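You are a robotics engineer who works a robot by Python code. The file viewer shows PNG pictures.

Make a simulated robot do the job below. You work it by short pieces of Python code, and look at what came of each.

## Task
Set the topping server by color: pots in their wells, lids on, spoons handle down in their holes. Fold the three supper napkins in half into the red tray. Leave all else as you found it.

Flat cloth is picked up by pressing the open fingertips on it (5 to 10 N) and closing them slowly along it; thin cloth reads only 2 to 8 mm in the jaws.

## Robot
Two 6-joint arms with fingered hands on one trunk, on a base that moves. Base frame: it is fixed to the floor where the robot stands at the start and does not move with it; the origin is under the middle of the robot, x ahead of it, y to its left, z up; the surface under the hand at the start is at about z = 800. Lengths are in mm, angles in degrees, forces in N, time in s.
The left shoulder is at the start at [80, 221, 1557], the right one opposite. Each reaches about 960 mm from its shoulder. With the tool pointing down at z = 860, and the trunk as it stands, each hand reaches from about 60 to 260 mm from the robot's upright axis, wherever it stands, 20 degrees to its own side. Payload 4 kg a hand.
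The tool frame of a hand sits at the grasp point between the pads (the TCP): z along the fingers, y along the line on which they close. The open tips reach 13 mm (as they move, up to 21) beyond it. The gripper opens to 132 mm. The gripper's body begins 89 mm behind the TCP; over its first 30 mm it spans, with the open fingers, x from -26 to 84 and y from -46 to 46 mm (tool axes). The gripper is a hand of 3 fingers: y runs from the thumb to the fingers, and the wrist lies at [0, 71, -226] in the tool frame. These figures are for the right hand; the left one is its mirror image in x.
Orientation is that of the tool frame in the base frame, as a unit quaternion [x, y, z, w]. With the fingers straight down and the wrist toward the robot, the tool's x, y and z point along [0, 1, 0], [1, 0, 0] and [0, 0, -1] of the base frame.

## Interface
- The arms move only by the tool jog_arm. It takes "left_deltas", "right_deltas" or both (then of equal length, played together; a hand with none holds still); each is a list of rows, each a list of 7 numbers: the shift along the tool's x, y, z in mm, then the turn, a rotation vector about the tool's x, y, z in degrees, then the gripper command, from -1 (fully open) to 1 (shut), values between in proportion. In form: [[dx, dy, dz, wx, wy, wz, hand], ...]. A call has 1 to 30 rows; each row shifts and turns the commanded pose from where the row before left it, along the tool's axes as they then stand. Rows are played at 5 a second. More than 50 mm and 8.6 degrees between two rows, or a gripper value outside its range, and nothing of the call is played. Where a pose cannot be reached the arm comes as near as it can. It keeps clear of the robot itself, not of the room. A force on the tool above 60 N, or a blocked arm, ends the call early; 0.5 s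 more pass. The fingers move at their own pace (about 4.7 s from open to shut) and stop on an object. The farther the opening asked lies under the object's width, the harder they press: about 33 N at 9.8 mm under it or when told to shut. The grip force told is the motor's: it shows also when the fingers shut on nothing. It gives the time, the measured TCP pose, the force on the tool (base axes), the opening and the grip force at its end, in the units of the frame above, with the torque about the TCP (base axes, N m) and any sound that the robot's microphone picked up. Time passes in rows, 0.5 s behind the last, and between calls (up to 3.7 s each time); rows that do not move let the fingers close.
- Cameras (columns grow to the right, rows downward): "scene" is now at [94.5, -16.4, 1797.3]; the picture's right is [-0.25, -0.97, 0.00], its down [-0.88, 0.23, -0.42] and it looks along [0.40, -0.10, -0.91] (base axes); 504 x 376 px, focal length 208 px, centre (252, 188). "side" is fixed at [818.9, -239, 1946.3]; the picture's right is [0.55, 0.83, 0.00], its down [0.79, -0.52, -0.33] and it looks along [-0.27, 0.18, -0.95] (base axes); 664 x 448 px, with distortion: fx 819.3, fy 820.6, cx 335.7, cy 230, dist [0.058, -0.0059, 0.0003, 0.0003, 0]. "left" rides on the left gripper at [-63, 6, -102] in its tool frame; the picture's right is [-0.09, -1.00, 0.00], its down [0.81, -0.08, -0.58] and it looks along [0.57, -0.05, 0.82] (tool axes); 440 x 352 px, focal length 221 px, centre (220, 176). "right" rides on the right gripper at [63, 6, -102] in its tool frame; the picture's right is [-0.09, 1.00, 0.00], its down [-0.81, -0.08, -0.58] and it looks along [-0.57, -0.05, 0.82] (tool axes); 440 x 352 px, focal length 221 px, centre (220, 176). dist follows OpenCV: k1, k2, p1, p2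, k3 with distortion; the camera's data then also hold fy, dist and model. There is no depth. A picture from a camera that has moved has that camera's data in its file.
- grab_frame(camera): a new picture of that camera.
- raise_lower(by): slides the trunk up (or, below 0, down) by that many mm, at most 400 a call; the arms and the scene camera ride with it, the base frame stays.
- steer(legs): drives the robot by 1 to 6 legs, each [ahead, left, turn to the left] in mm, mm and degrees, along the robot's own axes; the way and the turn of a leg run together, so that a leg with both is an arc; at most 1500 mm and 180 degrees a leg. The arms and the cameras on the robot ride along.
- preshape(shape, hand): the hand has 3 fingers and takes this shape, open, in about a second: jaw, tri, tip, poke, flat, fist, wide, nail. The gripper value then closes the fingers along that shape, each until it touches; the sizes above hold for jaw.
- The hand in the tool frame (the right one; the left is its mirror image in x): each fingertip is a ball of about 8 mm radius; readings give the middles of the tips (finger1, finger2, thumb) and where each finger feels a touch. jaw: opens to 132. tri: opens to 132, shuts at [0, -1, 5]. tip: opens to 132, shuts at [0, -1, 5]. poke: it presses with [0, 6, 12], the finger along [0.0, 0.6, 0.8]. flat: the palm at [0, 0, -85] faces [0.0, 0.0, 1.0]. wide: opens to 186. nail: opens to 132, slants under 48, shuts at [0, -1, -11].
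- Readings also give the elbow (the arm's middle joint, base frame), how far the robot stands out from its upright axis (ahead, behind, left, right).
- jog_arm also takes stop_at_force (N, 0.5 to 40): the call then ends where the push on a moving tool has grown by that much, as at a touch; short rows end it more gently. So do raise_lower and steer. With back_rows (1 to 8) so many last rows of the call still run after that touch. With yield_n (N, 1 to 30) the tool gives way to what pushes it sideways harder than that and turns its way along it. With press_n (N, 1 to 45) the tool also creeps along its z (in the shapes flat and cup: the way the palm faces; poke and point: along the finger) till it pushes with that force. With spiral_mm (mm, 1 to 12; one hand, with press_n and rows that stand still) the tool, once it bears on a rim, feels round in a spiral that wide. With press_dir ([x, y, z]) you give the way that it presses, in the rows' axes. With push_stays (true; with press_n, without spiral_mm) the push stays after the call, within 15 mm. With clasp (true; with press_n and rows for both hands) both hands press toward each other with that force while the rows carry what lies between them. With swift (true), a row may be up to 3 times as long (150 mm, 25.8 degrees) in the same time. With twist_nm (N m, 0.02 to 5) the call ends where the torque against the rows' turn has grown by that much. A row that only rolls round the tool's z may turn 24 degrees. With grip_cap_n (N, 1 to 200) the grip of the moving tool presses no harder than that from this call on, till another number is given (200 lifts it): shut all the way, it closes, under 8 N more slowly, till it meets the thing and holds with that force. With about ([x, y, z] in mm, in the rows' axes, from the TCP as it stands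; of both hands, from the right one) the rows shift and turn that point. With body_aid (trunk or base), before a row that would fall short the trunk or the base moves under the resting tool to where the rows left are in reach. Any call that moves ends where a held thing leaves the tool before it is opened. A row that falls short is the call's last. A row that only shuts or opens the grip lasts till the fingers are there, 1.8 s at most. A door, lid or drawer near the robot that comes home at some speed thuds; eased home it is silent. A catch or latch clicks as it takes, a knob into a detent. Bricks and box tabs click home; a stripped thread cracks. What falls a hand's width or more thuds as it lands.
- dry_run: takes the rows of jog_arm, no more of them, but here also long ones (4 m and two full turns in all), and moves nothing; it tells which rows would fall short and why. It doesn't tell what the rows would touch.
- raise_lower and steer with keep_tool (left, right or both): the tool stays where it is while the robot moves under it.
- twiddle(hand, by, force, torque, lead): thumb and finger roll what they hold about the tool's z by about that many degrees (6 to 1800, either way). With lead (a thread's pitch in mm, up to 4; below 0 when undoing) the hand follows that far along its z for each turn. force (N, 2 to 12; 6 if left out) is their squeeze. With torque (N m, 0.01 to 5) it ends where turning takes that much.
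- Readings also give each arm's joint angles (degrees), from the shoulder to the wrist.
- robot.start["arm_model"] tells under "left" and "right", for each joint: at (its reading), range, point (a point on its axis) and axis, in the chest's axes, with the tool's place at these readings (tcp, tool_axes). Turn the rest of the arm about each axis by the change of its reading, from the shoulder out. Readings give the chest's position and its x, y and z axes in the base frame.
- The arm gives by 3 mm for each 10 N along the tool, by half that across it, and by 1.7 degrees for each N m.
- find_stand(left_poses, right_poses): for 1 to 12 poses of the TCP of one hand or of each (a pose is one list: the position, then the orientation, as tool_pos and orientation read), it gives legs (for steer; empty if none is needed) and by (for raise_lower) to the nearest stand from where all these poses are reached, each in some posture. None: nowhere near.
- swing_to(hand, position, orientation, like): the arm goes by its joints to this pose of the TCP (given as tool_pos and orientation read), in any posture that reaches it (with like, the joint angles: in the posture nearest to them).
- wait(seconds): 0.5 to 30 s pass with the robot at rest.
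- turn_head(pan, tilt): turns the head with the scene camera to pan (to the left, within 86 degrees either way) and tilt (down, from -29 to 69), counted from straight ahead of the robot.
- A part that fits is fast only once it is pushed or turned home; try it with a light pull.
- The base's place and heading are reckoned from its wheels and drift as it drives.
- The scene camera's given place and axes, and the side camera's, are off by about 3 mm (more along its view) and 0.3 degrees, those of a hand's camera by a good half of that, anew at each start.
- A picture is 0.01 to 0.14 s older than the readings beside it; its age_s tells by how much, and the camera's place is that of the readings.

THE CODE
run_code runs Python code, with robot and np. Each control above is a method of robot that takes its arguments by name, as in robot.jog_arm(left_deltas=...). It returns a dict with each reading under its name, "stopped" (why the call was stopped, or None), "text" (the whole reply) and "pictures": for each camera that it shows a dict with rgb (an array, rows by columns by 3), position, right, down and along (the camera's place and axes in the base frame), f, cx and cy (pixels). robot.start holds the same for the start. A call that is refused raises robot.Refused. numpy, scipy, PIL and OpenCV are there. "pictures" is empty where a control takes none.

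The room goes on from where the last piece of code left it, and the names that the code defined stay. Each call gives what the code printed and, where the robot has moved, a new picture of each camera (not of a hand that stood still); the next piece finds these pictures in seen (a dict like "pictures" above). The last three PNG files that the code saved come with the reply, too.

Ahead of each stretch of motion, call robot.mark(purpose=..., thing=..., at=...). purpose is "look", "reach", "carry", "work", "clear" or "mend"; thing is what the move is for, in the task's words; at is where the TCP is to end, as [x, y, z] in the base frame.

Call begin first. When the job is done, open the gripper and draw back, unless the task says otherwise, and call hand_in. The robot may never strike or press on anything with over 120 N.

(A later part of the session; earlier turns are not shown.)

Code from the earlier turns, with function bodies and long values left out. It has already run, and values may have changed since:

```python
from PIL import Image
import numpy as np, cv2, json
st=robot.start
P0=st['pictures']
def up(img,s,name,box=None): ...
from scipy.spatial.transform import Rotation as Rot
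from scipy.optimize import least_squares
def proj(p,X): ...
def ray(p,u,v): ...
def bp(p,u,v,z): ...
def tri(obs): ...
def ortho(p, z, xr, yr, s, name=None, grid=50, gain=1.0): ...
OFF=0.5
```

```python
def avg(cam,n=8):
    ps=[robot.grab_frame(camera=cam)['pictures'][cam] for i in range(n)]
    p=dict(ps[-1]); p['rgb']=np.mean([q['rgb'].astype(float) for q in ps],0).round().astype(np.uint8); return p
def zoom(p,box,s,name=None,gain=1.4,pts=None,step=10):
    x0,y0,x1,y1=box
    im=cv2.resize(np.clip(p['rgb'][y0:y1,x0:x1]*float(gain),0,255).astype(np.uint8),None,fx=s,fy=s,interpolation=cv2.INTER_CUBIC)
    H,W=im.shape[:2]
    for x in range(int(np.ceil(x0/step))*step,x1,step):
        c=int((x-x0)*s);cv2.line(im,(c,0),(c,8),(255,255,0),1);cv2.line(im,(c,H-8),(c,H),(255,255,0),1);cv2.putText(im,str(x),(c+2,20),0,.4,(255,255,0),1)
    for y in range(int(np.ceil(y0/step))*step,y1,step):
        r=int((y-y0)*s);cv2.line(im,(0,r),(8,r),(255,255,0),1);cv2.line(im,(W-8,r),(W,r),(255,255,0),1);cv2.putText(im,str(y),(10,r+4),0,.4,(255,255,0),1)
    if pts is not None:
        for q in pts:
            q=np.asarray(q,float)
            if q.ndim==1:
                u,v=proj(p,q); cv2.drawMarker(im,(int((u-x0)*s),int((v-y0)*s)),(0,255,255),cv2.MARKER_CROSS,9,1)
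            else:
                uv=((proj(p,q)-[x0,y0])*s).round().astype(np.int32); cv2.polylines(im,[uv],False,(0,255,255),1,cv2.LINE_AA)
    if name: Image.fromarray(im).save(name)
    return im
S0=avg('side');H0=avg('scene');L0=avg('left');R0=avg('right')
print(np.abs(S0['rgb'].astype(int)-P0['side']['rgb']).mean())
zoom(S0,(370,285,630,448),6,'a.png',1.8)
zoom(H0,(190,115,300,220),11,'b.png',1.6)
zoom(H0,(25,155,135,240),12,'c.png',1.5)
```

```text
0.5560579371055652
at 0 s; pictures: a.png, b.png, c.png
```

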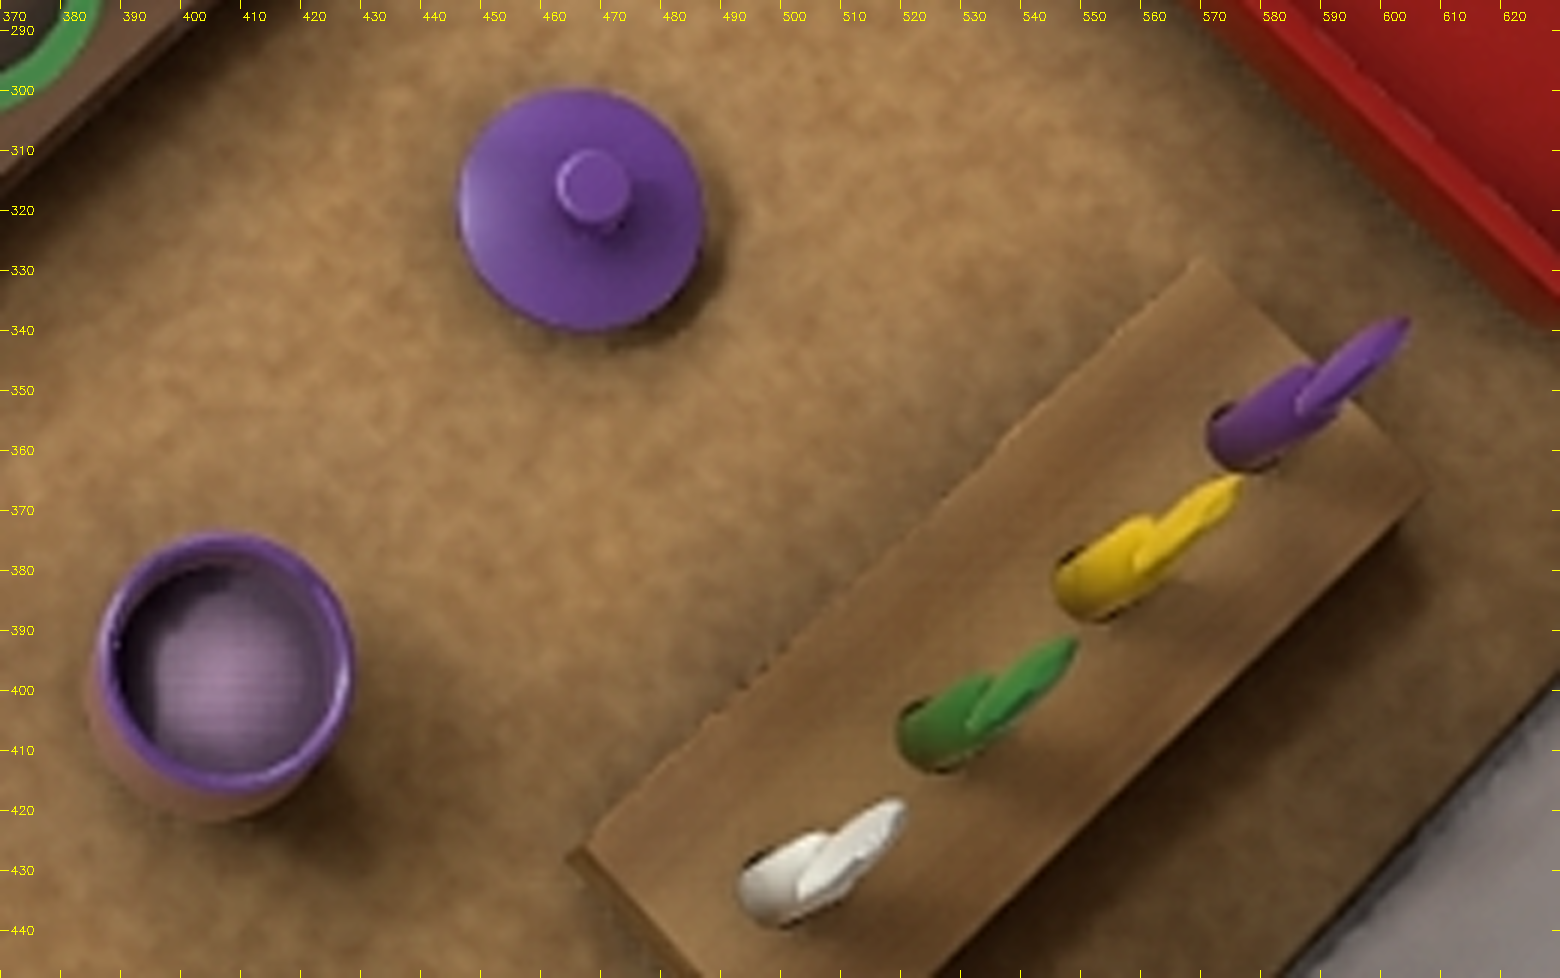

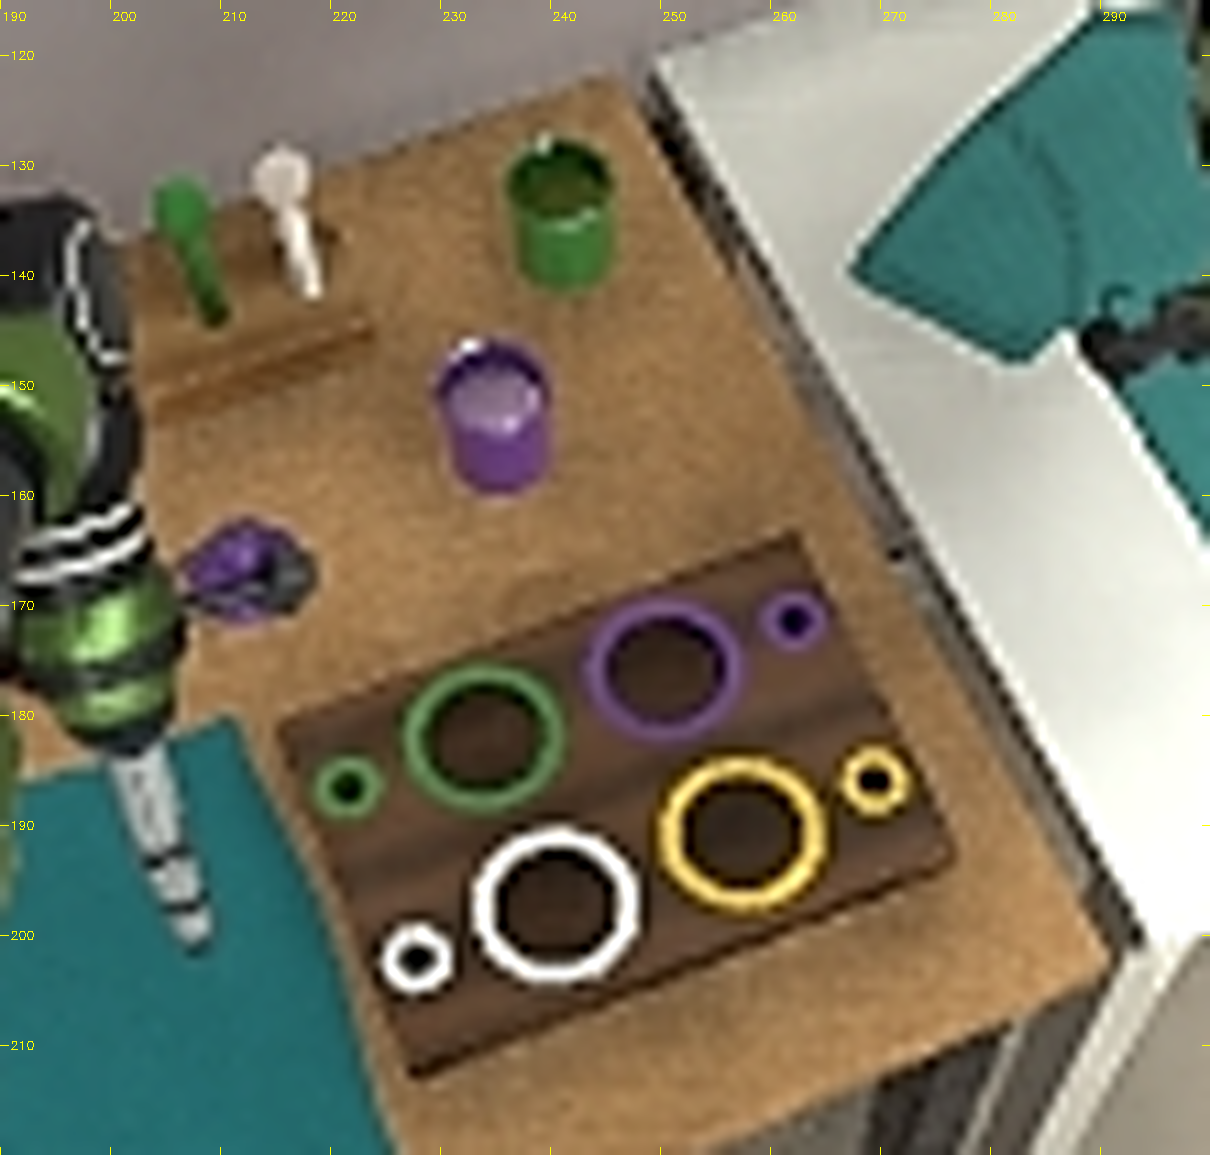

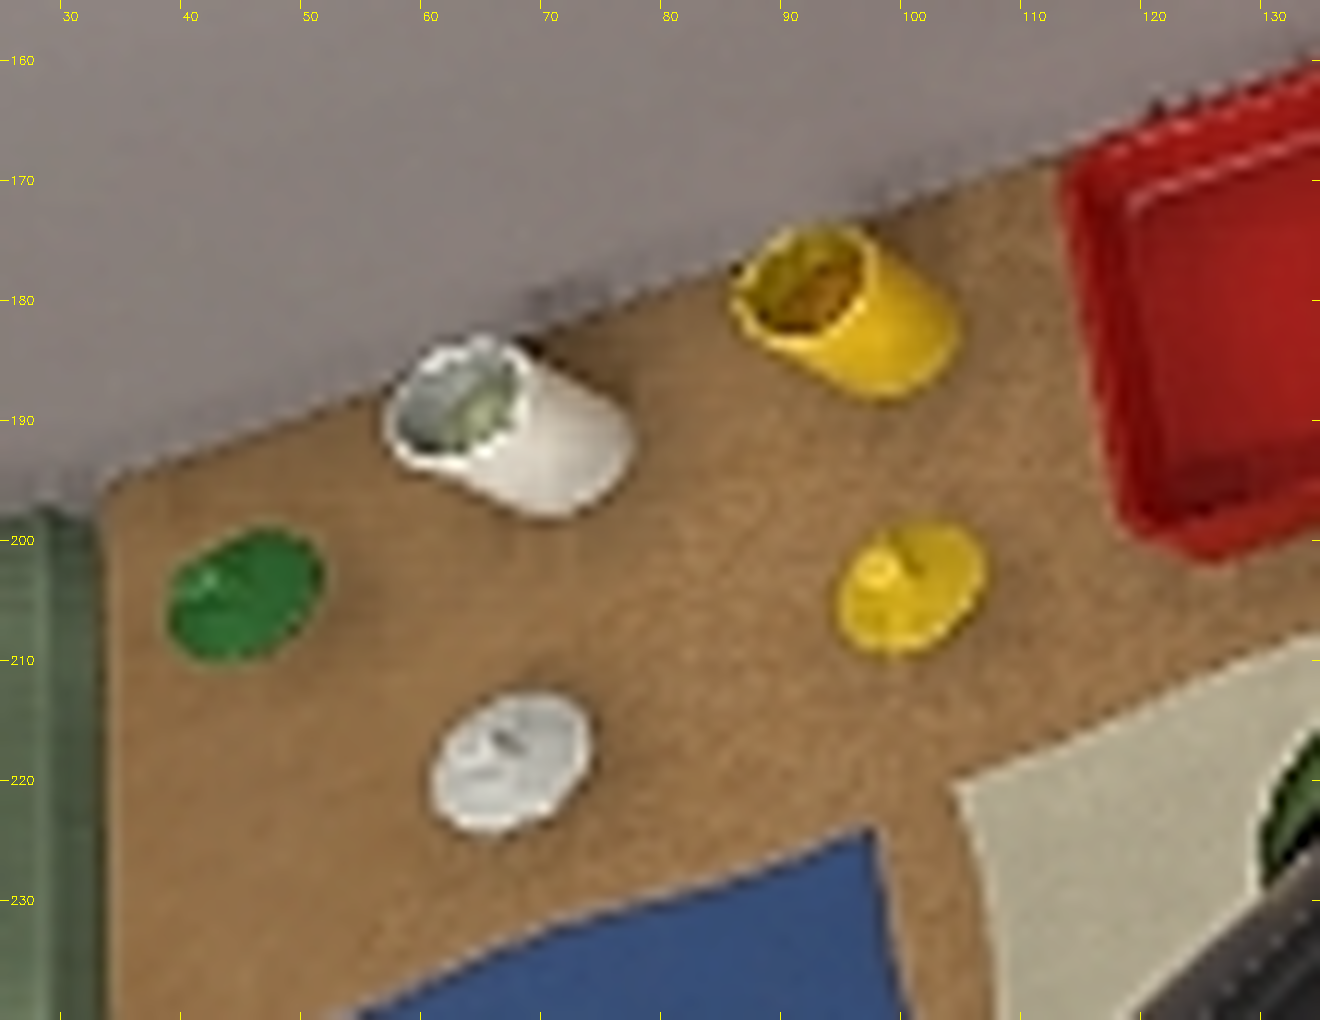

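```python
from scipy.ndimage import map_coordinates, gaussian_filter1d
def circ(c,r,n=60,a0=0,a1=360):
    t=np.radians(np.linspace(a0,a1,n)); return np.stack([c[0]+r*np.cos(t),c[1]+r*np.sin(t),np.full(n,c[2])],-1)
def samp(p,uv):
    im=p['rgb'].astype(float)
    return np.stack([map_coordinates(im[...,k],[uv[...,1]-OFF,uv[...,0]-OFF],order=1,mode='nearest') for k in range(3)],-1)
def edgepts(p,c,r,w=3.0,a0=0,a1=360,n=72,thr=4):
    t=np.radians(np.linspace(a0,a1,n,endpoint=False)); rr=np.linspace(r-w,r+w,41)
    X=np.stack([c[0]+np.outer(np.cos(t),rr),c[1]+np.outer(np.sin(t),rr),np.full((n,41),c[2])],-1)
    uv=proj(p,X); I=samp(p,uv); H,W=p['rgb'].shape[:2]
    G=np.linalg.norm(gaussian_filter1d(I,2.5,axis=1,order=1,mode='nearest'),axis=-1)
    out=[]
    for i in range(n):
        j=G[i].argmax()
        if j<3 or j>37 or G[i,j]*40<thr: continue
        if not(1<uv[i,j,0]<W-1 and 1<uv[i,j,1]<H-1): continue
        g=np.clip(G[i]-0.7*G[i,j],0,None); g[np.abs(np.arange(41)-j)>8]=0
        out.append((g[:,None]*uv[i]).sum(0)/g.sum())
    return np.array(out)
def fitcirc(p,c,r,w=3.0,a0=0,a1=360,fixr=False,it=3):
    c=np.array(c,float)
    for k in range(it):
        e=edgepts(p,c,r,w,a0,a1); Q=np.array([bp(p,u,v,c[2])[:2] for u,v in e])
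        f=lambda q:np.linalg.norm(Q-q[:2],axis=1)-(r if fixr else q[2])
        s=least_squares(f,[c[0],c[1],r],loss='soft_l1',f_scale=.3)
        c[:2]=s.x[:2]; r=r if fixr else s.x[2]
    return c,r,np.median(np.abs(s.fun)),len(Q)
sc={'gh':(221.64,186.64),'wh':(227.9,202.2),'ph':(262.2,171.45),'yh':(269.45,185.9),'gw':(234.0,181.9),'ww':(240.5,197.3),'pw':(250.45,175.8),'yw':(257.5,190.7)}
sd={'gh':(949,596),'wh':(844,489),'ph':(662,851),'yh':(558,734),'gw':(866,670),'ww':(762,560),'pw':(750,773),'yw':(646,660)}
ring={}
for k in sc:
    X,e=tri([(H0,*sc[k]),(S0,sd[k][0]/2.4,sd[k][1]/2.4)])
    X2=bp(S0,sd[k][0]/2.4,sd[k][1]/2.4,830)
    ro,ri=(15.5,8.5) if k[1]=='h' else (37,29.5)
    a=fitcirc(S0,X2,ro); b=fitcirc(S0,X2,ri); h=fitcirc(H0,bp(H0,*sc[k],830),ro,w=4)
    ring[k]=(proj(S0,a[0]),proj(H0,h[0]))
    X3,e3=tri([(S0,*ring[k][0]),(H0,*ring[k][1])])
    print(k,X.round(1),X3.round(1),e3,'|',a[0].round(1),round(a[1],1),b[0].round(1),round(b[1],1))
# napkin corners
print('teal FR',tri([(H0,211.1,180.0),(S0,1075/2.4,657/2.4),(L0,411/3,213/3)]))
print('teal NR',tri([(H0,1137/5,100+622/5),(S0,787/2.4,362/2.4),(L0,1313/3,157/3)]))
print('teal FL',tri([(S0,1366/2.4,388/2.4),(L0,551/3,752/3)]))
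print('beige FR',tri([(S0,1397/2.4,353/2.4),(L0,569/3,789/3)]))
print('beige FL',tri([(H0,25+955/12,155+787/12),(L0,617/3,987/3)]))
print('gh',tri([(S0,*ring['gh'][0]),(H0,*ring['gh'][1]),(L0,643/3,36/3)]))
print('purple pot rim',tri([(S0,370+227/6,285+662/6),(H0,190+494/11,115+388/11)]))
print('knob top',tri([(S0,370+594/6,285+186/6),(L0,47/3,111/3)]))
print('white spoon top',tri([(S0,370+895/6,285+810/6),(H0,190+280/11,115+147/11)]))
print('white spoon base',tri([(S0,370+778/6,285+888/6),(H0,190+312/11,115+287/11)]))
print('rack corner',tri([(S0,370+583/6,285+846/6),(H0,190+374/11,115+318/11)]))
```

```text
gh [568.2  25.4 834.2] [568.4  25.3 834.3] [array([-2.4,  0.9]), array([-0.7, -0.1])] | [568.3  29.9 830. ] 15.3 [568.3  29.8 830. ] 8.2
wh [477.4  11.5 833.8] [477.6  11.5 833.5] [array([-2.2,  0.8]), array([-0.7, -0. ])] | [477.3  15.7 830. ] 15.3 [477.4  15.7 830. ] 8.3
ph [ 601.9 -197.9  834.2] [ 602.2 -197.8  834.2] [array([-3. ,  0.8]), array([-0.8, -0. ])] | [ 602.7 -193.6  830. ] 15.2 [ 602.8 -193.7  830. ] 8.3
yh [ 511.3 -211.5  834.6] [ 511.3 -211.8  833.1] [array([-3.1,  0.8]), array([-0.9, -0. ])] | [ 511.9 -207.6  830. ] 15.3 [ 511.8 -207.5  830. ] 8.4
gw [578.6 -41.3 834.7] [578.3 -40.9 834. ] [array([-2.6,  0.9]), array([-0.8, -0.1])] | [578.4 -36.4 830. ] 37.2 [578.6 -36.4 830. ] 29.3
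ww [487.5 -54.5 833.1] [487.7 -54.6 833.4] [array([-2.4,  0.8]), array([-0.7, -0. ])] | [487.6 -50.5 830. ] 37.2 [487.7 -50.5 830. ] 29.4
pw [ 592.1 -131.7  834.5] [ 592.2 -131.5  834.3] [array([-2.7,  0.8]), array([-0.7, -0. ])] | [ 592.5 -127.4  830. ] 37.2 [ 592.5 -127.4  830. ] 29.2
yw [ 501.4 -145.6  832.9] [ 501.3 -145.5  833.2] [array([-2.8,  0.8]), array([-0.8, -0. ])] | [ 501.6 -141.4  830. ] 37.2 [ 501.6 -141.4  830. ] 29.4
teal FR (array([633.97295996,  75.85896215, 803.71955117]), [array([-1. ,  0.3]), array([-1.6, -0.4]), array([-3.2, -5.4])])
teal NR (array([376.82550313,  38.97712258, 801.1973745 ]), [array([-0.9,  0.2]), array([-0.6,  0.6]), array([ 2.8, -4. ])])
teal FL (array([592.65027133, 336.53071774, 797.79480806]), [array([-0.1, -0.4]), array([-0.3, -0.2])])
beige FR (array([583.59844459, 368.52815013, 797.37446635]), [array([-0.3, -0.9]), array([-0.8, -0.4])])
beige FL (array([542.82763158, 612.26419646, 803.87620221]), [array([0.1, 0.2]), array([-0.5,  0.4])])
gh (array([568.0827942 ,  28.14084435, 831.6120644 ]), [array([-1. ,  0.2]), array([-1.2,  0.3]), array([-0.9, -9.5])])
purple pot rim (array([747.87918614, -84.63231505, 864.5905751 ]), [array([-3.5,  1.1]), array([-0.9, -0.1])])
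knob top (array([705.28592762,  59.32163858, 830.30188482]), [array([ 0.6, -0.3]), array([-0.1, -1.5])])
white spoon top (array([848.34780043,  -7.0044265 , 948.77932523]), [array([-6.6,  2.2]), array([-1.6, -0.3])])
white spoon base (array([851.76022154,  -8.96830198, 837.02111114]), [array([-4. ,  1.3]), array([-1. , -0.1])])
rack corner (array([821.79659785, -37.77109823, 839.77345087]), [array([-2.6,  0.9]), array([-0.6, -0.1])])
at 0 s; pictures: none, as the robot has not moved
```

```python
AM=st['arm_model']; JI=[0,1,3,4,5,6]
def rotm(a,t):
    a=np.asarray(a,float);a=a/np.linalg.norm(a);K=np.array([[0,-a[2],a[1]],[a[2],0,-a[0]],[-a[1],a[0],0]])
    return np.eye(3)+np.sin(t)*K+(1-np.cos(t))*K@K
ARM={}
for h in('left','right'):
    m=AM[h]; R0_=np.array(m['tool_axes']).T; U,_,V=np.linalg.svd(R0_)
    ARM[h]=dict(at=np.array(m['at'])[JI],lo=np.array(m['range'])[JI,0],hi=np.array(m['range'])[JI,1],pt=np.array(m['point'])[JI],ax=np.array([np.array(m['axis'][j])/np.linalg.norm(m['axis'][j]) for j in JI]),tcp=np.array(m['tcp']),R=U@V)
def fk(h,q):
    A=ARM[h];R=np.eye(3);t=np.zeros(3);pts=[];axs=[]
    for j in range(6):
        pts.append(R@A['pt'][j]+t);axs.append(R@A['ax'][j])
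        Rj=rotm(A['ax'][j],np.radians(q[j]-A['at'][j]));tj=A['pt'][j]-Rj@A['pt'][j]
        t=R@tj+t;R=R@Rj
    return R@A['tcp']+t,R@A['R'],np.array(pts),np.array(axs)
def ik(h,p,R,q0,n=40):
    q=np.array(q0,float);A=ARM[h]
    for i in range(n):
        pp,RR,pts,axs=fk(h,q)
        e=np.r_[p-pp,200*Rot.from_matrix(R@RR.T).as_rotvec()]
        if np.linalg.norm(e)<.2:break
        J=np.vstack([np.cross(axs,pp-pts).T,200*axs.T])
        dq=np.degrees(J.T@np.linalg.solve(J@J.T+25*np.eye(6),e)); m=np.abs(dq).max()
        if m>25:dq*=25/m
        q=np.clip(q+dq,A['lo'],A['hi'])
    return q,np.linalg.norm(e)
def Rdown(yaw,tilt=0,tdir=0):
    # tool y (thumb->fingers) heading = yaw; z down; then lean so that z points toward heading tdir by tilt
    y=np.array([np.cos(np.radians(yaw)),np.sin(np.radians(yaw)),0]);z=np.array([0,0,-1.]);R=np.stack([np.cross(y,z),y,z],1)
    if tilt: R=rotm([np.sin(np.radians(tdir)),-np.cos(np.radians(tdir)),0],np.radians(tilt))@R
    return R
def Rz(a): return rotm([0,0,1],np.radians(a))
def tochest(stand,p,R):
    x,y,hd,cz=stand; M=Rz(hd); return M.T@(np.array(p,float)-[x,y,cz])-[4.3,-.7,0],M.T@R
for h in ARM: print(h,ARM[h]['pt'],fk(h,ARM[h]['at'])[0])
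# table frame
TH=9.5
def T(p): p=np.array(p,float); return Rz(-TH)@p
def B(p): return Rz(TH)@np.array(p,float)
items={'ww':(487.6,-50.5,830),'yw':(501.6,-141.4,830),'gw':(578.5,-36.4,830),'pw':(592.5,-127.4,830),'wh':(477.3,15.7,830),'ph':(602.7,-193.6,830),'Ppot':(750,-80,850),'Gpot':(870,-150,850),'Ypot':(760,645,850),'Wpot':(735,785,850),'Plid':(705,59,820),'Ylid':(640,635,820),'Wlid':(603,792,820),'Glid':(707,910,820),'Wsp':(852,-5,900),'Psp':(832,140,900),'tealFR':(634,76,800),'tealNR':(377,39,800),'tealFL':(593,336,800),'beigeFL':(543,612,800),'blueFR':(537,645,800),'blueFL':(498,902,800),'tblNR':(412,-293,800),'tblN':(312,290,800),'tblFR':(980,-205,800),'tblFL':(778,975,800),'tblF':(905,245,800)}
for k,v in items.items(): print(k,T(v).round(0))
```

```text
left [[ 7.450e+01  2.221e+02  1.038e+02]
 [ 7.480e+01  2.220e+02  2.000e-01]
 [ 3.079e+02  1.707e+02 -2.915e+02]
 [ 4.018e+02  1.500e+02 -3.560e+02]
 [ 6.215e+02  1.017e+02 -4.151e+02]
 [ 5.769e+02  1.016e+02 -4.690e+02]] [ 552.2  101.3 -641.1]
right [[ 7.450e+01 -2.196e+02  1.042e+02]
 [ 7.480e+01 -2.196e+02  6.000e-01]
 [ 3.162e+02 -2.873e+02 -2.809e+02]
 [ 4.111e+02 -3.139e+02 -3.417e+02]
 [ 6.297e+02 -3.752e+02 -3.923e+02]
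 [ 5.850e+02 -3.752e+02 -4.461e+02]] [ 560.1 -375.3 -618.2]
ww [ 473. -130.  830.]
yw [ 471. -222.  830.]
gw [ 565. -131.  830.]
pw [ 563. -223.  830.]
wh [473. -63. 830.]
ph [ 562. -290.  830.]
Ppot [ 727. -203.  850.]
Gpot [ 833. -292.  850.]
Ypot [856. 511. 850.]
Wpot [854. 653. 850.]
Plid [705. -58. 820.]
Ylid [736. 521. 820.]
Wlid [725. 682. 820.]
Glid [847. 781. 820.]
Wsp [ 839. -146.  900.]
Psp [844.   1. 900.]
tealFR [638. -30. 800.]
tealNR [378. -24. 800.]
tealFL [640. 234. 800.]
beigeFL [637. 514. 800.]
blueFR [636. 548. 800.]
blueFL [640. 807. 800.]
tblNR [ 358. -357.  800.]
tblN [356. 235. 800.]
tblFR [ 933. -364.  800.]
tblFL [928. 833. 800.]
tblF [933.  92. 800.]
at 0 s; pictures: none, as the robot has not moved
```

```python
def ikall(h,stand,p,R,seeds=None):
    pc,Rc=tochest(stand,p,R); A=ARM[h]; out=[]
    s=1 if h=='left' else -1
    yaw=np.degrees(np.arctan2(pc[1]-A['pt'][0][1],pc[0]-75))*s
    for q4,q5,q6 in seeds or [(0,-70,0),(40,-70,90),(-40,-70,-90),(20,-40,150),(-20,-40,-150),(130,50,0),(-130,50,0)]:
        q,e=ik(h,pc,Rc,[yaw,30,50,q4,q5,q6],25)
        if e<1 and not any(np.abs(q-o).max()<3 for o in out): out.append(q)
    return out
import time;t0=time.time()
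np.set_printoptions(suppress=True,linewidth=200)
stand=(130,200,0,1350)
for k,p in [('Glid',(847,781,820)),('Wpot',(854,653,850)),('Ylid',(736,521,820)),('yw',(471,-222,900)),('gw',(565,-131,900))]:
    for yaw in range(-180,180,30):
        o=ikall('left',stand,p,Rdown(yaw))
        print(k,yaw,[q.round().astype(int).tolist() for q in o])
print(time.time()-t0)
```

```text
Glid -180 []
Glid -150 []
Glid -120 []
Glid -90 []
Glid -60 []
Glid -30 []
Glid 0 []
Glid 30 []
Glid 60 []
Glid 90 []
Glid 120 []
Glid 150 []
Wpot -180 [[22, 41, 52, 17, -57, 153], [22, 41, 52, -163, 57, -27]]
Wpot -150 [[19, 40, 54, -9, -55, -166]]
Wpot -120 [[16, 44, 46, -30, -63, -128], [16, 44, 46, 150, 63, 52]]
Wpot -90 [[14, 58, 20, -41, -72, -93], [14, 58, 20, 139, 72, 87]]
Wpot -60 []
Wpot -30 []
Wpot 0 []
Wpot 30 []
Wpot 60 []
Wpot 90 []
Wpot 120 []
Wpot 150 [[25, 47, 41, 35, -67, 118], [25, 47, 41, -145, 67, -63]]
Ylid -180 [[12, 14, 91, 9, -66, 167]]
Ylid -150 [[8, 14, 90, -15, -67, -157]]
Ylid -120 [[5, 18, 85, -33, -80, -125], [5, 18, 85, 147, 80, 55]]
Ylid -90 [[3, 23, 77, -40, -96, -99], [3, 23, 77, 140, 96, 81]]
Ylid -60 [[4, 30, 67, -38, -112, -74], [4, 30, 67, 142, 112, 106]]
Ylid -30 []
Ylid 0 []
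Ylid 30 []
Ylid 60 []
Ylid 90 [[18, 28, 70, 40, -107, 81], [18, 28, 70, -140, 107, -99]]
Ylid 120 [[18, 22, 80, 39, -91, 106], [18, 22, 80, -141, 91, -74]]
Ylid 150 [[16, 16, 87, 29, -75, 134], [16, 16, 87, -151, 75, -47]]
yw -180 [[-74, 55, 34, -39, -79, -102], [-73, 55, 34, 141, 79, 78]]
yw -150 []
yw -120 []
yw -90 []
yw -60 []
yw -30 []
yw 0 []
yw 30 []
yw 60 [[-63, 49, 45, 34, -73, 119], [-63, 49, 45, -146, 73, -61]]
yw 90 [[-65, 43, 56, 17, -63, 153], [-65, 43, 56, -163, 63, -27]]
yw 120 [[-69, 42, 58, -6, -61, -170]]
yw 150 [[-72, 46, 52, -27, -68, -135], [-72, 46, 52, 153, 68, 45]]
gw -180 [[-63, 42, 59, -35, -82, -118], [-63, 42, 59, 145, 82, 62]]
gw -150 [[-63, 50, 43, -40, -95, -90], [-63, 50, 43, 140, 95, 90]]
gw -120 []
gw -90 []
gw -60 []
gw -30 []
gw 0 []
gw 30 [[-51, 53, 39, 40, -97, 84], [-51, 53, 39, -140, 97, -96]]
gw 60 [[-51, 43, 57, 37, -84, 113], [-51, 43, 57, -143, 84, -67]]
gw 90 [[-54, 37, 67, 24, -72, 143], [-54, 37, 67, -156, 72, -37]]
gw 120 []
gw 150 [[-60, 37, 68, -20, -70, -149], [-60, 37, 68, 160, 70, 31]]
1.5059871673583984
at 0 s; pictures: none, as the robot has not moved
```

```python
def margin(h,q):
    A=ARM[h]; return np.min(np.r_[q-A['lo'],A['hi']-q])
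for stand in [(130,260,0,1300),(160,230,0,1300),(160,260,0,1330),(180,230,0,1350),(160,260,-10,1300),(160,280,-15,1300)]:
    print(stand)
    for k,p,yaws in [('Glid',(847,781,820),(180,-150,-120)),('yw',(471,-222,860),(90,135,150)),('ywup',(471,-222,960),(135,150)),('gw',(565,-131,900),(150,))]:
        for yaw in yaws:
            o=ikall('left',stand,p,Rdown(yaw),[(20,-60,150),(-20,-60,-150)])
            print('  ',k,yaw,[q.round().astype(int).tolist() for q in o])
zoom(S0,(80,0,360,290),4,'a.png',2.5)
zoom(H0,(100,220,340,310),6,'b.png',2.0)
```

```text
(130, 260, 0, 1300)
   Glid 180 [[28, 46, 46, 21, -58, 146]]
   Glid -150 []
   Glid -120 [[22, 48, 42, -27, -60, -134]]
   yw 90 [[-68, 61, 23, 19, -49, 150]]
   yw 135 [[-72, 63, 19, -23, -48, -143]]
   yw 150 []
   ywup 135 [[-72, 60, 42, -18, -67, -151]]
   ywup 150 [[-73, 64, 35, -28, -70, -134]]
   gw 150 [[-63, 49, 55, -22, -70, -146]]
(160, 230, 0, 1300)
   Glid 180 [[32, 43, 51, 22, -61, 143]]
   Glid -150 []
   Glid -120 [[25, 44, 50, -25, -62, -140]]
   yw 90 [[-69, 47, 51, 15, -61, 156]]
   yw 135 [[-74, 48, 49, -20, -63, -147]]
   yw 150 [[-75, 51, 43, -29, -67, -130]]
   ywup 135 [[-74, 51, 60, -18, -76, -152]]
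   ywup 150 [[-75, 54, 55, -27, -80, -137]]
   gw 150 [[-64, 41, 70, -22, -77, -147]]
(160, 260, 0, 1330)
   Glid 180 [[29, 40, 52, 22, -58, 145]]
   Glid -150 []
   Glid -120 [[23, 41, 50, -27, -61, -136]]
   yw 90 [[-70, 58, 25, 18, -46, 152]]
   yw 135 [[-75, 63, 15, -26, -45, -137]]
   yw 150 []
   ywup 135 [[-74, 57, 44, -20, -66, -148]]
   ywup 150 [[-76, 60, 37, -29, -70, -131]]
   gw 150 [[-65, 45, 57, -23, -69, -143]]
(180, 230, 0, 1350)
   Glid 180 [[33, 40, 49, 24, -56, 140]]
   Glid -150 []
   Glid -120 [[26, 40, 48, -26, -57, -138]]
   yw 90 [[-71, 46, 45, 15, -54, 156]]
   yw 135 [[-76, 47, 42, -23, -56, -142]]
   yw 150 [[-77, 51, 35, -32, -61, -123]]
   ywup 135 [[-75, 48, 58, -20, -71, -149]]
   ywup 150 [[-77, 51, 53, -29, -76, -133]]
   gw 150 [[-66, 37, 67, -23, -72, -143]]
(160, 260, -10, 1300)
   Glid 180 [[42, 35, 66, 22, -67, 145]]
   Glid -150 []
   Glid -120 [[36, 36, 65, -23, -68, -143]]
   yw 90 [[-63, 47, 51, 13, -60, 160]]
   yw 135 [[-67, 49, 48, -22, -63, -144]]
   yw 150 [[-68, 52, 41, -31, -68, -126]]
   ywup 135 [[-67, 52, 59, -21, -76, -149]]
   ywup 150 [[-68, 55, 54, -29, -81, -134]]
   gw 150 [[-58, 40, 71, -24, -79, -144]]
(160, 280, -15, 1300)
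   Glid 180 [[48, 32, 72, 22, -70, 146]]
   Glid -150 []
   Glid -120 [[41, 32, 71, -23, -70, -144]]
   yw 90 [[-59, 48, 49, 12, -59, 162]]
   yw 135 [[-64, 50, 45, -24, -63, -141]]
   yw 150 [[-65, 54, 37, -32, -67, -124]]
   ywup 135 [[-64, 53, 57, -22, -76, -147]]
   ywup 150 [[-65, 56, 51, -30, -80, -132]]
   gw 150 [[-55, 40, 70, -25, -79, -142]]
at 0 s; pictures: a.png, b.png
```

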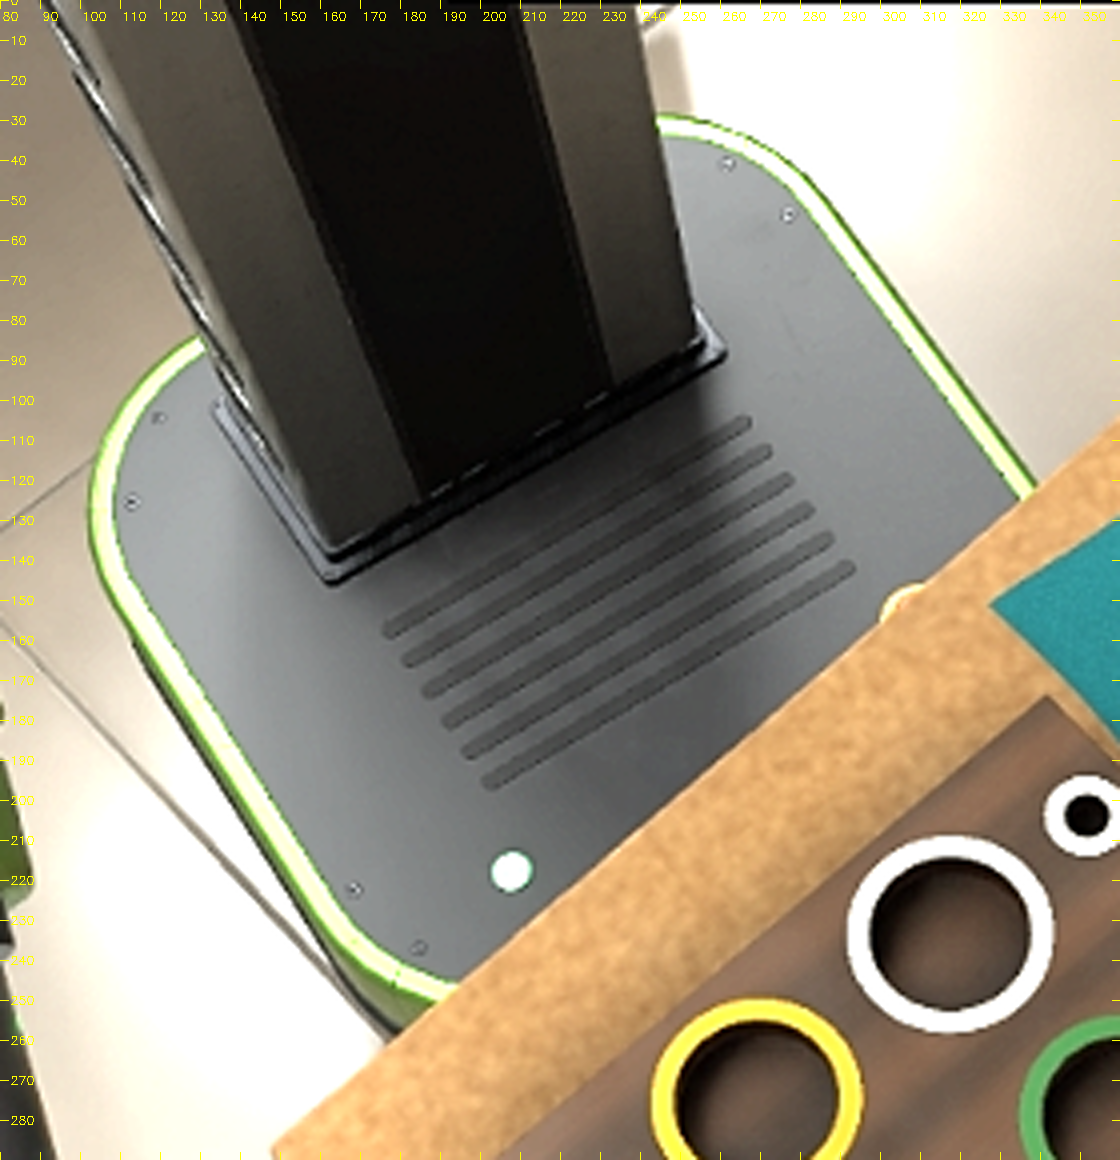

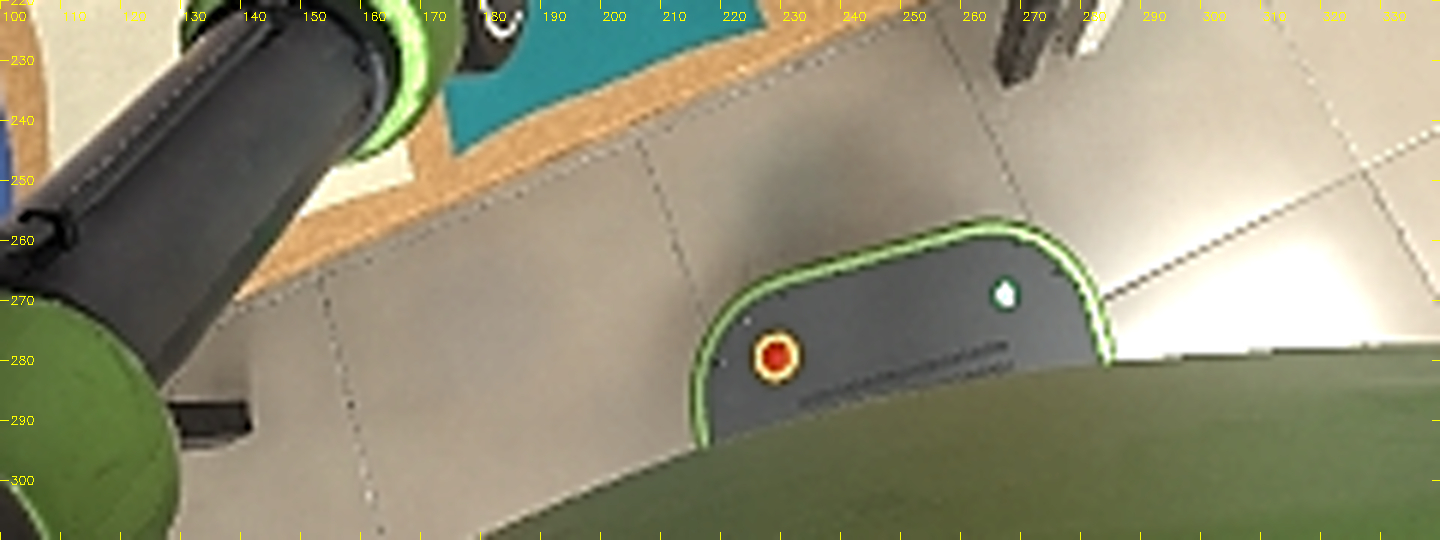

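```python
LP=[('Glid',(847,781,820),-120),('Wpot',(854,653,850),-130),('Ypot',(856,511,850),-140),('Ylid',(736,521,820),-140),('Wlid',(725,682,820),-125),('yw',(471,-222,850),135),('ywup',(471,-222,960),135),('ww',(473,-130,850),135),('gw',(565,-131,890),145)]
RP=[('Gpot',(833,-292,850),125),('Ppot',(727,-203,850),125),('Plid',(705,-58,820),140),('pw',(563,-223,850),125),('Psp',(844,1,890),155),('Pspup',(844,1,980),155),('wh',(473,-63,890),135),('whup',(473,-63,990),135),('yh',(471,-290,890),105)]
def virt(stand,p,R):
    pc,Rc=tochest(stand,p,R); return list(pc+[5.2+4.3,-1.2-.7,1556.6])+list(Rot.from_matrix(Rc).as_quat())
for stand in [(160,260,-9.5,1340),(150,260,-9.5,1320),(170,250,-9.5,1370)]:
    print(stand)
    for h,L,sd_ in(('left',LP,[(-20,-60,-150)]),('right',RP,[(20,-60,150)])):
        for k,p,yaw in L:
            o=ikall(h,stand,p,Rdown(yaw),sd_)
            print('  ',k,yaw,[(q.round().astype(int).tolist(),(Rz(stand[2])@fk(h,q)[2][2]+[stand[0],stand[1],stand[3]]).round()) for q in o])
        r=robot.find_stand(**{h+'_poses':[virt(stand,p,Rdown(yaw)) for k,p,yaw in L]})
        print(h,r['text'] if r else r)
```

```text
(160, 260, -9.5, 1340)
   Glid -120 [([35, 36, 58, -25, -62, -140], array([ 497.,  573., 1059.]))]
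   Wpot -130 [([24, 28, 76, -23, -72, -143], array([ 474.,  517., 1027.]))]
   Ypot -140 [([10, 24, 82, -25, -75, -141], array([ 459.,  466., 1014.]))]
   Ylid -140 [([11, 5, 104, -24, -77, -143], array([342., 468., 970.]))]
   Wlid -125 [([31, 10, 98, -22, -74, -147], array([366., 503., 977.]))]
   yw 135 [([-68, 51, 36, -25, -54, -139], array([ 341.,  160., 1132.]))]
   ywup 135 [([-68, 50, 55, -21, -71, -147], array([ 341.,  161., 1132.]))]
   ww 135 [([-65, 30, 72, -20, -68, -148], array([ 330.,  251., 1036.]))]
   gw 145 [([-58, 38, 66, -21, -70, -146], array([ 372.,  226., 1069.]))]
left legs: [[0.0, 0.0, -30.0]]
by: -200.0
   Gpot 125 []
   Ppot 125 []
   Plid 140 []
   pw 125 []
   Psp 155 []
   Pspup 155 []
   wh 135 []
   whup 135 []
   yh 105 []
right legs: None
by: None
(150, 260, -9.5, 1320)
   Glid -120 [([35, 38, 58, -24, -64, -141], array([ 496.,  576., 1047.]))]
   Wpot -130 [([23, 30, 76, -23, -74, -144], array([ 475.,  519., 1015.]))]
   Ypot -140 [([10, 26, 82, -25, -77, -141], array([ 462.,  466., 1001.]))]
   Ylid -140 [([11, 7, 105, -24, -80, -144], array([346., 468., 953.]))]
   Wlid -125 [([30, 12, 98, -22, -77, -147], array([368., 507., 961.]))]
   yw 135 [([-67, 50, 40, -23, -57, -142], array([ 335.,  162., 1112.]))]
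   ywup 135 [([-67, 52, 56, -20, -73, -149], array([ 337.,  157., 1119.]))]
   ww 135 [([-64, 31, 74, -19, -70, -150], array([ 325.,  248., 1020.]))]
   gw 145 [([-57, 39, 67, -21, -72, -148], array([ 368.,  222., 1055.]))]
left legs: [[0.0, 0.0, -30.0]]
by: -200.0
   Gpot 125 []
   Ppot 125 []
   Plid 140 []
   pw 125 []
   Psp 155 []
   Pspup 155 []
   wh 135 []
   whup 135 []
   yh 105 []
right legs: [[300.0, 375.0, 0.0]]
by: 0.0
(170, 250, -9.5, 1370)
   Glid -120 [([36, 35, 54, -25, -57, -139], array([ 502.,  568., 1086.]))]
   Wpot -130 [([25, 26, 74, -23, -68, -143], array([ 474.,  509., 1051.]))]
   Ypot -140 [([11, 22, 81, -25, -71, -140], array([ 456.,  460., 1037.]))]
   Ylid -140 [([12, 3, 101, -24, -72, -142], array([337., 459., 998.]))]
   Wlid -125 [([32, 8, 95, -22, -69, -146], array([ 366.,  492., 1005.]))]
   yw 135 [([-68, 48, 35, -26, -52, -137], array([ 346.,  158., 1150.]))]
   ywup 135 [([-68, 47, 56, -22, -70, -146], array([ 345.,  163., 1143.]))]
   ww 135 [([-66, 28, 72, -21, -65, -146], array([ 333.,  254., 1057.]))]
   gw 145 [([-58, 35, 66, -22, -68, -145], array([ 374.,  229., 1085.]))]
left legs: [[0.0, 0.0, -30.0]]
by: -200.0
   Gpot 125 []
   Ppot 125 []
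   Plid 140 []
   pw 125 []
   Psp 155 []
   Pspup 155 []
   wh 135 []
   whup 135 []
   yh 105 []
right legs: [[300.0, 300.0, 0.0]]
by: 0.0
at 0 s; pictures: scene, side
```

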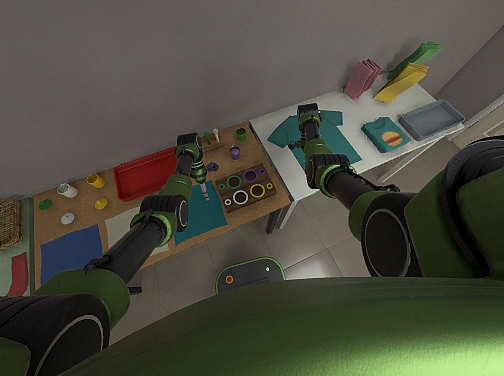

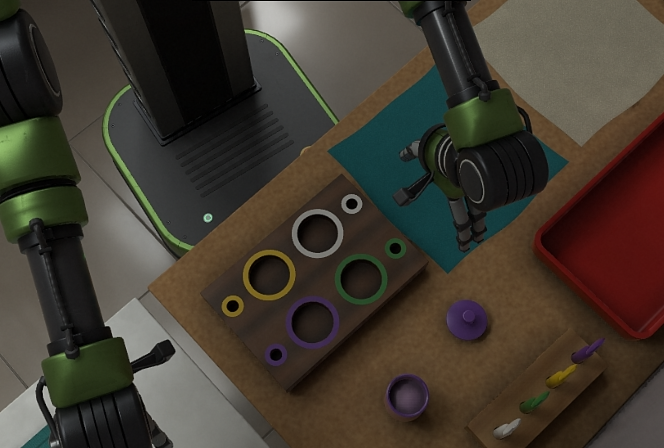

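```python
for stand in [(160,260,-9.5,1340)]:
    print(stand)
    for h,L,sd_ in(('left',LP,[(-20,-60,-150)]),('right',RP,[(-20,-60,-150)])):
        for k,p,yaw in L:
            o=ikall(h,stand,p,Rdown(yaw),sd_)
            r=robot.find_stand(**{h+'_poses':[virt(stand,p,Rdown(yaw))]})
            print('  ',k,yaw,[(q.round().astype(int).tolist(),(Rz(stand[2])@fk(h,q)[2][2]+[stand[0],stand[1],stand[3]]).round()) for q in o],r['text'].replace('\n',' '))
```

```text
(160, 260, -9.5, 1340)
   Glid -120 [([35, 36, 58, -25, -62, -140], array([ 497.,  573., 1059.]))] legs: [[75.0, 75.0, 0.0]] by: 0.0
   Wpot -130 [([24, 28, 76, -23, -72, -143], array([ 474.,  517., 1027.]))] legs: [] by: -100.0
   Ypot -140 [([10, 24, 82, -25, -75, -141], array([ 459.,  466., 1014.]))] legs: [] by: -100.0
   Ylid -140 [([11, 5, 104, -24, -77, -143], array([342., 468., 970.]))] legs: [] by: 0.0
   Wlid -125 [([31, 10, 98, -22, -74, -147], array([366., 503., 977.]))] legs: [] by: 0.0
   yw 135 [([-68, 51, 36, -25, -54, -139], array([ 341.,  160., 1132.]))] legs: [[0.0, -225.0, 0.0]] by: 0.0
   ywup 135 [([-68, 50, 55, -21, -71, -147], array([ 341.,  161., 1132.]))] legs: [[0.0, -75.0, 0.0], [0.0, 0.0, -15.0]] by: 0.0
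   ww 135 [([-65, 30, 72, -20, -68, -148], array([ 330.,  251., 1036.]))] legs: [[0.0, -150.0, 0.0]] by: 0.0
   gw 145 [([-58, 38, 66, -21, -70, -146], array([ 372.,  226., 1069.]))] legs: [[0.0, -75.0, 0.0]] by: -100.0
   Gpot 125 [([15, 48, 41, -24, -56, -141], array([ 477.,  -94., 1120.]))] legs: [[150.0, 0.0, 0.0]] by: 0.0
   Ppot 125 [([10, 22, 85, -23, -74, -145], array([ 365.,  -29., 1008.]))] legs: [] by: -100.0
   Plid 140 [([-4, 12, 95, -22, -74, -146], array([310.,  20., 981.]))] legs: [] by: 0.0
   pw 125 [([22, 1, 113, -15, -78, -158], array([239.,   6., 967.]))] legs: [] by: 0.0
   Psp 155 [([-10, 34, 73, -17, -71, -155], array([ 438.,   31., 1050.]))] legs: [[75.0, 0.0, 0.0]] by: 0.0
   Pspup 155 [([-10, 38, 81, -16, -83, -158], array([ 460.,   31., 1070.]))] legs: [[75.0, 0.0, 0.0]] by: 0.0
   wh 135 [([1, -20, 140, -21, -86, -151], array([111.,  47., 974.]))] legs: [] by: 0.0
   whup 135 [] legs: [[-75.0, 0.0, 0.0]] by: 0.0
   yh 105 [([36, 1, 121, -19, -86, -155], array([230.,  -1., 966.]))] legs: [] by: 0.0
at 0 s; pictures: scene, side
```

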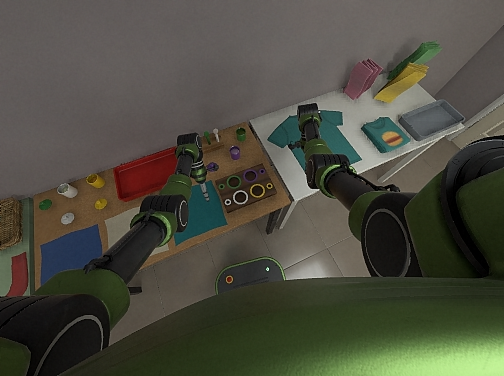

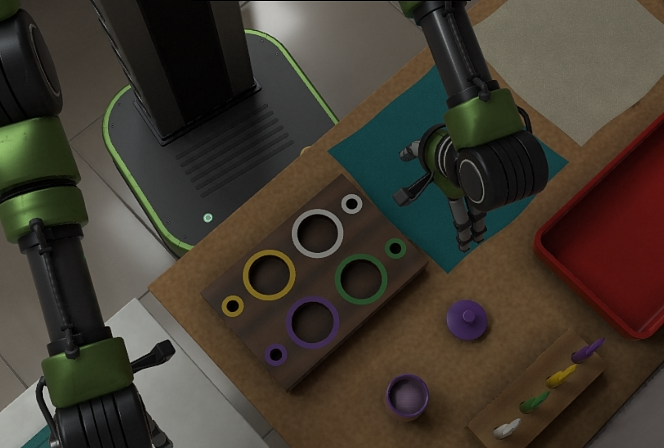

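```python
state=dict(st)
def pose(h): return np.array(state[h+'_tool_pos'],float),Rot.from_quat(state[h+'_orientation']).as_matrix()
def joints(h): return np.array(state[h+'_joint angles'],float)[JI]
def chest(): return np.array(state['chest position'],float),np.array(state['chest axes'],float).T
def torows(p0,R0,seq):
    rows=[];p,R=p0,R0
    for pp,RR,g in seq:
        rows.append([float(x) for x in np.r_[R.T@(pp-p),np.degrees(Rot.from_matrix(R.T@RR).as_rotvec()),g]]);p,R=pp,RR
    return rows
def fkw(h,q):
    c,M=chest();p,R,_,_=fk(h,q);return c+M@p,M@R
def vq(h,stand,p,yaw): return ikall(h,stand,p,Rdown(yaw),[(-20,-60,-150)])[0]
def jseq(h,qs,ns):
    seq=[]
    for a,b,n in zip(qs[:-1],qs[1:],ns):
        for t in np.linspace(0,1,n+1)[1:]: seq.append((*fkw(h,a+(b-a)*t),-1))
    return seq
stand=(160,260,-9.5,1340)
qL=[joints('left'),vq('left',stand,(856,511,950),-140),vq('left',stand,(847,781,820),-120),vq('left',stand,(640,100,950),175),vq('left',stand,(471,-222,950),135),vq('left',stand,(471,-222,850),135)]
qR=[joints('right'),vq('right',stand,(727,-203,950),125),vq('right',stand,(833,-292,850),125),np.array([70,10,100,-20,-80,-150.]),np.array([75,10,100,-20,-80,-150.]),np.array([75,10,100,-20,-80,-150.])]
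ns=[8,4,6,6,2]
r=robot.dry_run(left_deltas=torows(*pose('left'),jseq('left',qL,ns)),right_deltas=torows(*pose('right'),jseq('right',qR,ns)))
print(r['text']); print(r.keys())
```

```text
every row is in reach
left fingertips at the last pose, as now bent (base frame): [[331.0, -370.0, 1062.0], [317.0, -390.0, 1062.0], [445.0, -466.0, 1062.0]]
right fingertips at the last pose, as now bent (base frame): [[179.0, -617.0, 1047.0], [202.0, -625.0, 1047.0], [145.0, -763.0, 1037.0]]
dict_keys(['stopped', 'text', 'every row is in reach', 'left fingertips at the last pose, as now bent (base frame)', 'right fingertips at the last pose, as now bent (base frame)', 'pictures'])
at 0 s; pictures: scene, side
```

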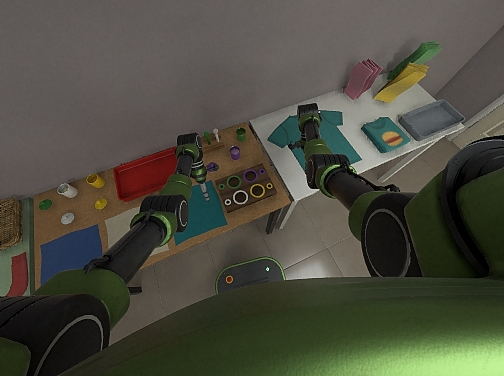

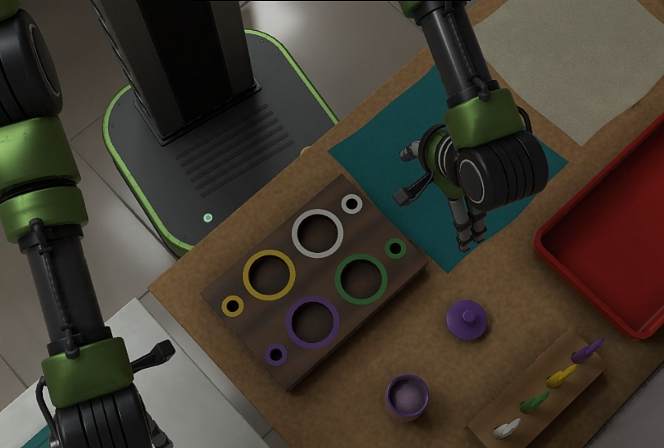

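```python
LOG=[]
def upd(r,show=('tool_pos','contact_force','grip_width','grip_force')):
    global last
    last=r
    for k,v in r.items():
        if k not in('pictures','text'): state[k]=v
    LOG.append(r)
    print('t',r.get('time'),'stopped:',r.get('stopped'))
    for h in('left','right'):
        if h+'_tool_pos' in r: print(' ',h,'T',T(r[h+'_tool_pos']).round(1),'yaw',round(yawof(h),1),'F',r.get(h+'_contact_force'),'w',r.get(h+'_grip_width'),'gf',r.get(h+'_grip_force'),'q',joints(h).round().astype(int).tolist())
    known=('stopped','text','pictures','time','trunk travel left (down, up)','robot x, y, heading','stands out','chest position','chest axes','head pan, tilt')
    for k,v in r.items():
        if k in known or any(k==h+'_'+s for h in('left','right') for s in('tool_pos','orientation','contact_force','ft_torque','grip_width','grip_force','shape','fingertips','joint angles','elbow')): continue
        print('  ',k,':',v)
    return r
def yawof(h):
    R=pose(h)[1]; return (np.degrees(np.arctan2(R[1,1],R[0,1]))-TH+180)%360-180
def gcmd(w): return float(np.clip(1-w/66.,-1,1))
robot.mark(purpose='reach',thing='pots',at=[683,-104,934])
r=upd(robot.steer(legs=[[116,273,0]]))
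print(r['text'])
```

```text
t 2.3 stopped: None
  left T [723.9 258.7 912.5] yaw -9.6 F [1.3, -0.2, -1.2] w 131.9 gf 0.1 q [-12, 33, 42, 9, -114, 13]
  right T [ 652.7 -212.8  933.7] yaw -9.7 F [0.0, -0.1, 0.0] w 131.9 gf 0.1 q [16, 36, 42, -11, -116, -17]
time: 2.3
left_tool_pos: [671.3, 374.6, 912.5]
left_orientation: [0.708, 0.707, 0.001, -0.002]
left_contact_force: [1.3, -0.2, -1.2]
left_ft_torque: [0.01, 0.25, 0.04]
left_grip_width: 131.9
left_grip_force: 0.1
left_shape: jaw
left_fingertips: [[-11.9, 73.9, 5.1], [12.3, 74.9, 5.1], [0.0, -75.0, 3.4]]
left_joint angles: [-12.4, 33.3, 0.0, 41.8, 8.7, -114.1, 13.2]
left_elbow: [427.0, 447.0, 1264.0]
right_tool_pos: [678.9, -102.2, 933.7]
right_orientation: [0.708, 0.706, 0.001, -0.002]
right_contact_force: [0.0, -0.1, 0.0]
right_ft_torque: [0.01, -0.01, 0.01]
right_grip_width: 131.9
right_grip_force: 0.1
right_shape: jaw
right_fingertips: [[12.2, 73.5, 5.7], [-12.7, 73.3, 4.8], [0.1, -74.3, 4.1]]
right_joint angles: [15.7, 35.7, 0.0, 41.6, -11.1, -115.8, -17.1]
right_elbow: [434.0, -11.0, 1274.0]
trunk travel left (down, up): [-809.0, 31.0]
robot x, y, heading: [115.5, 277.3, -0.2]
stands out: [700.0, 290.0, 300.0, 430.0]
chest position: [118.0, 272.7, 1556.6]
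chest axes: [[1.0, -0.0014, -0.0022], [0.0015, 1.0, 0.0034], [0.0022, -0.0034, 1.0]]
head pan, tilt: [-14.4, 65.2]
at 2 s; pictures: scene, right, left, side
```

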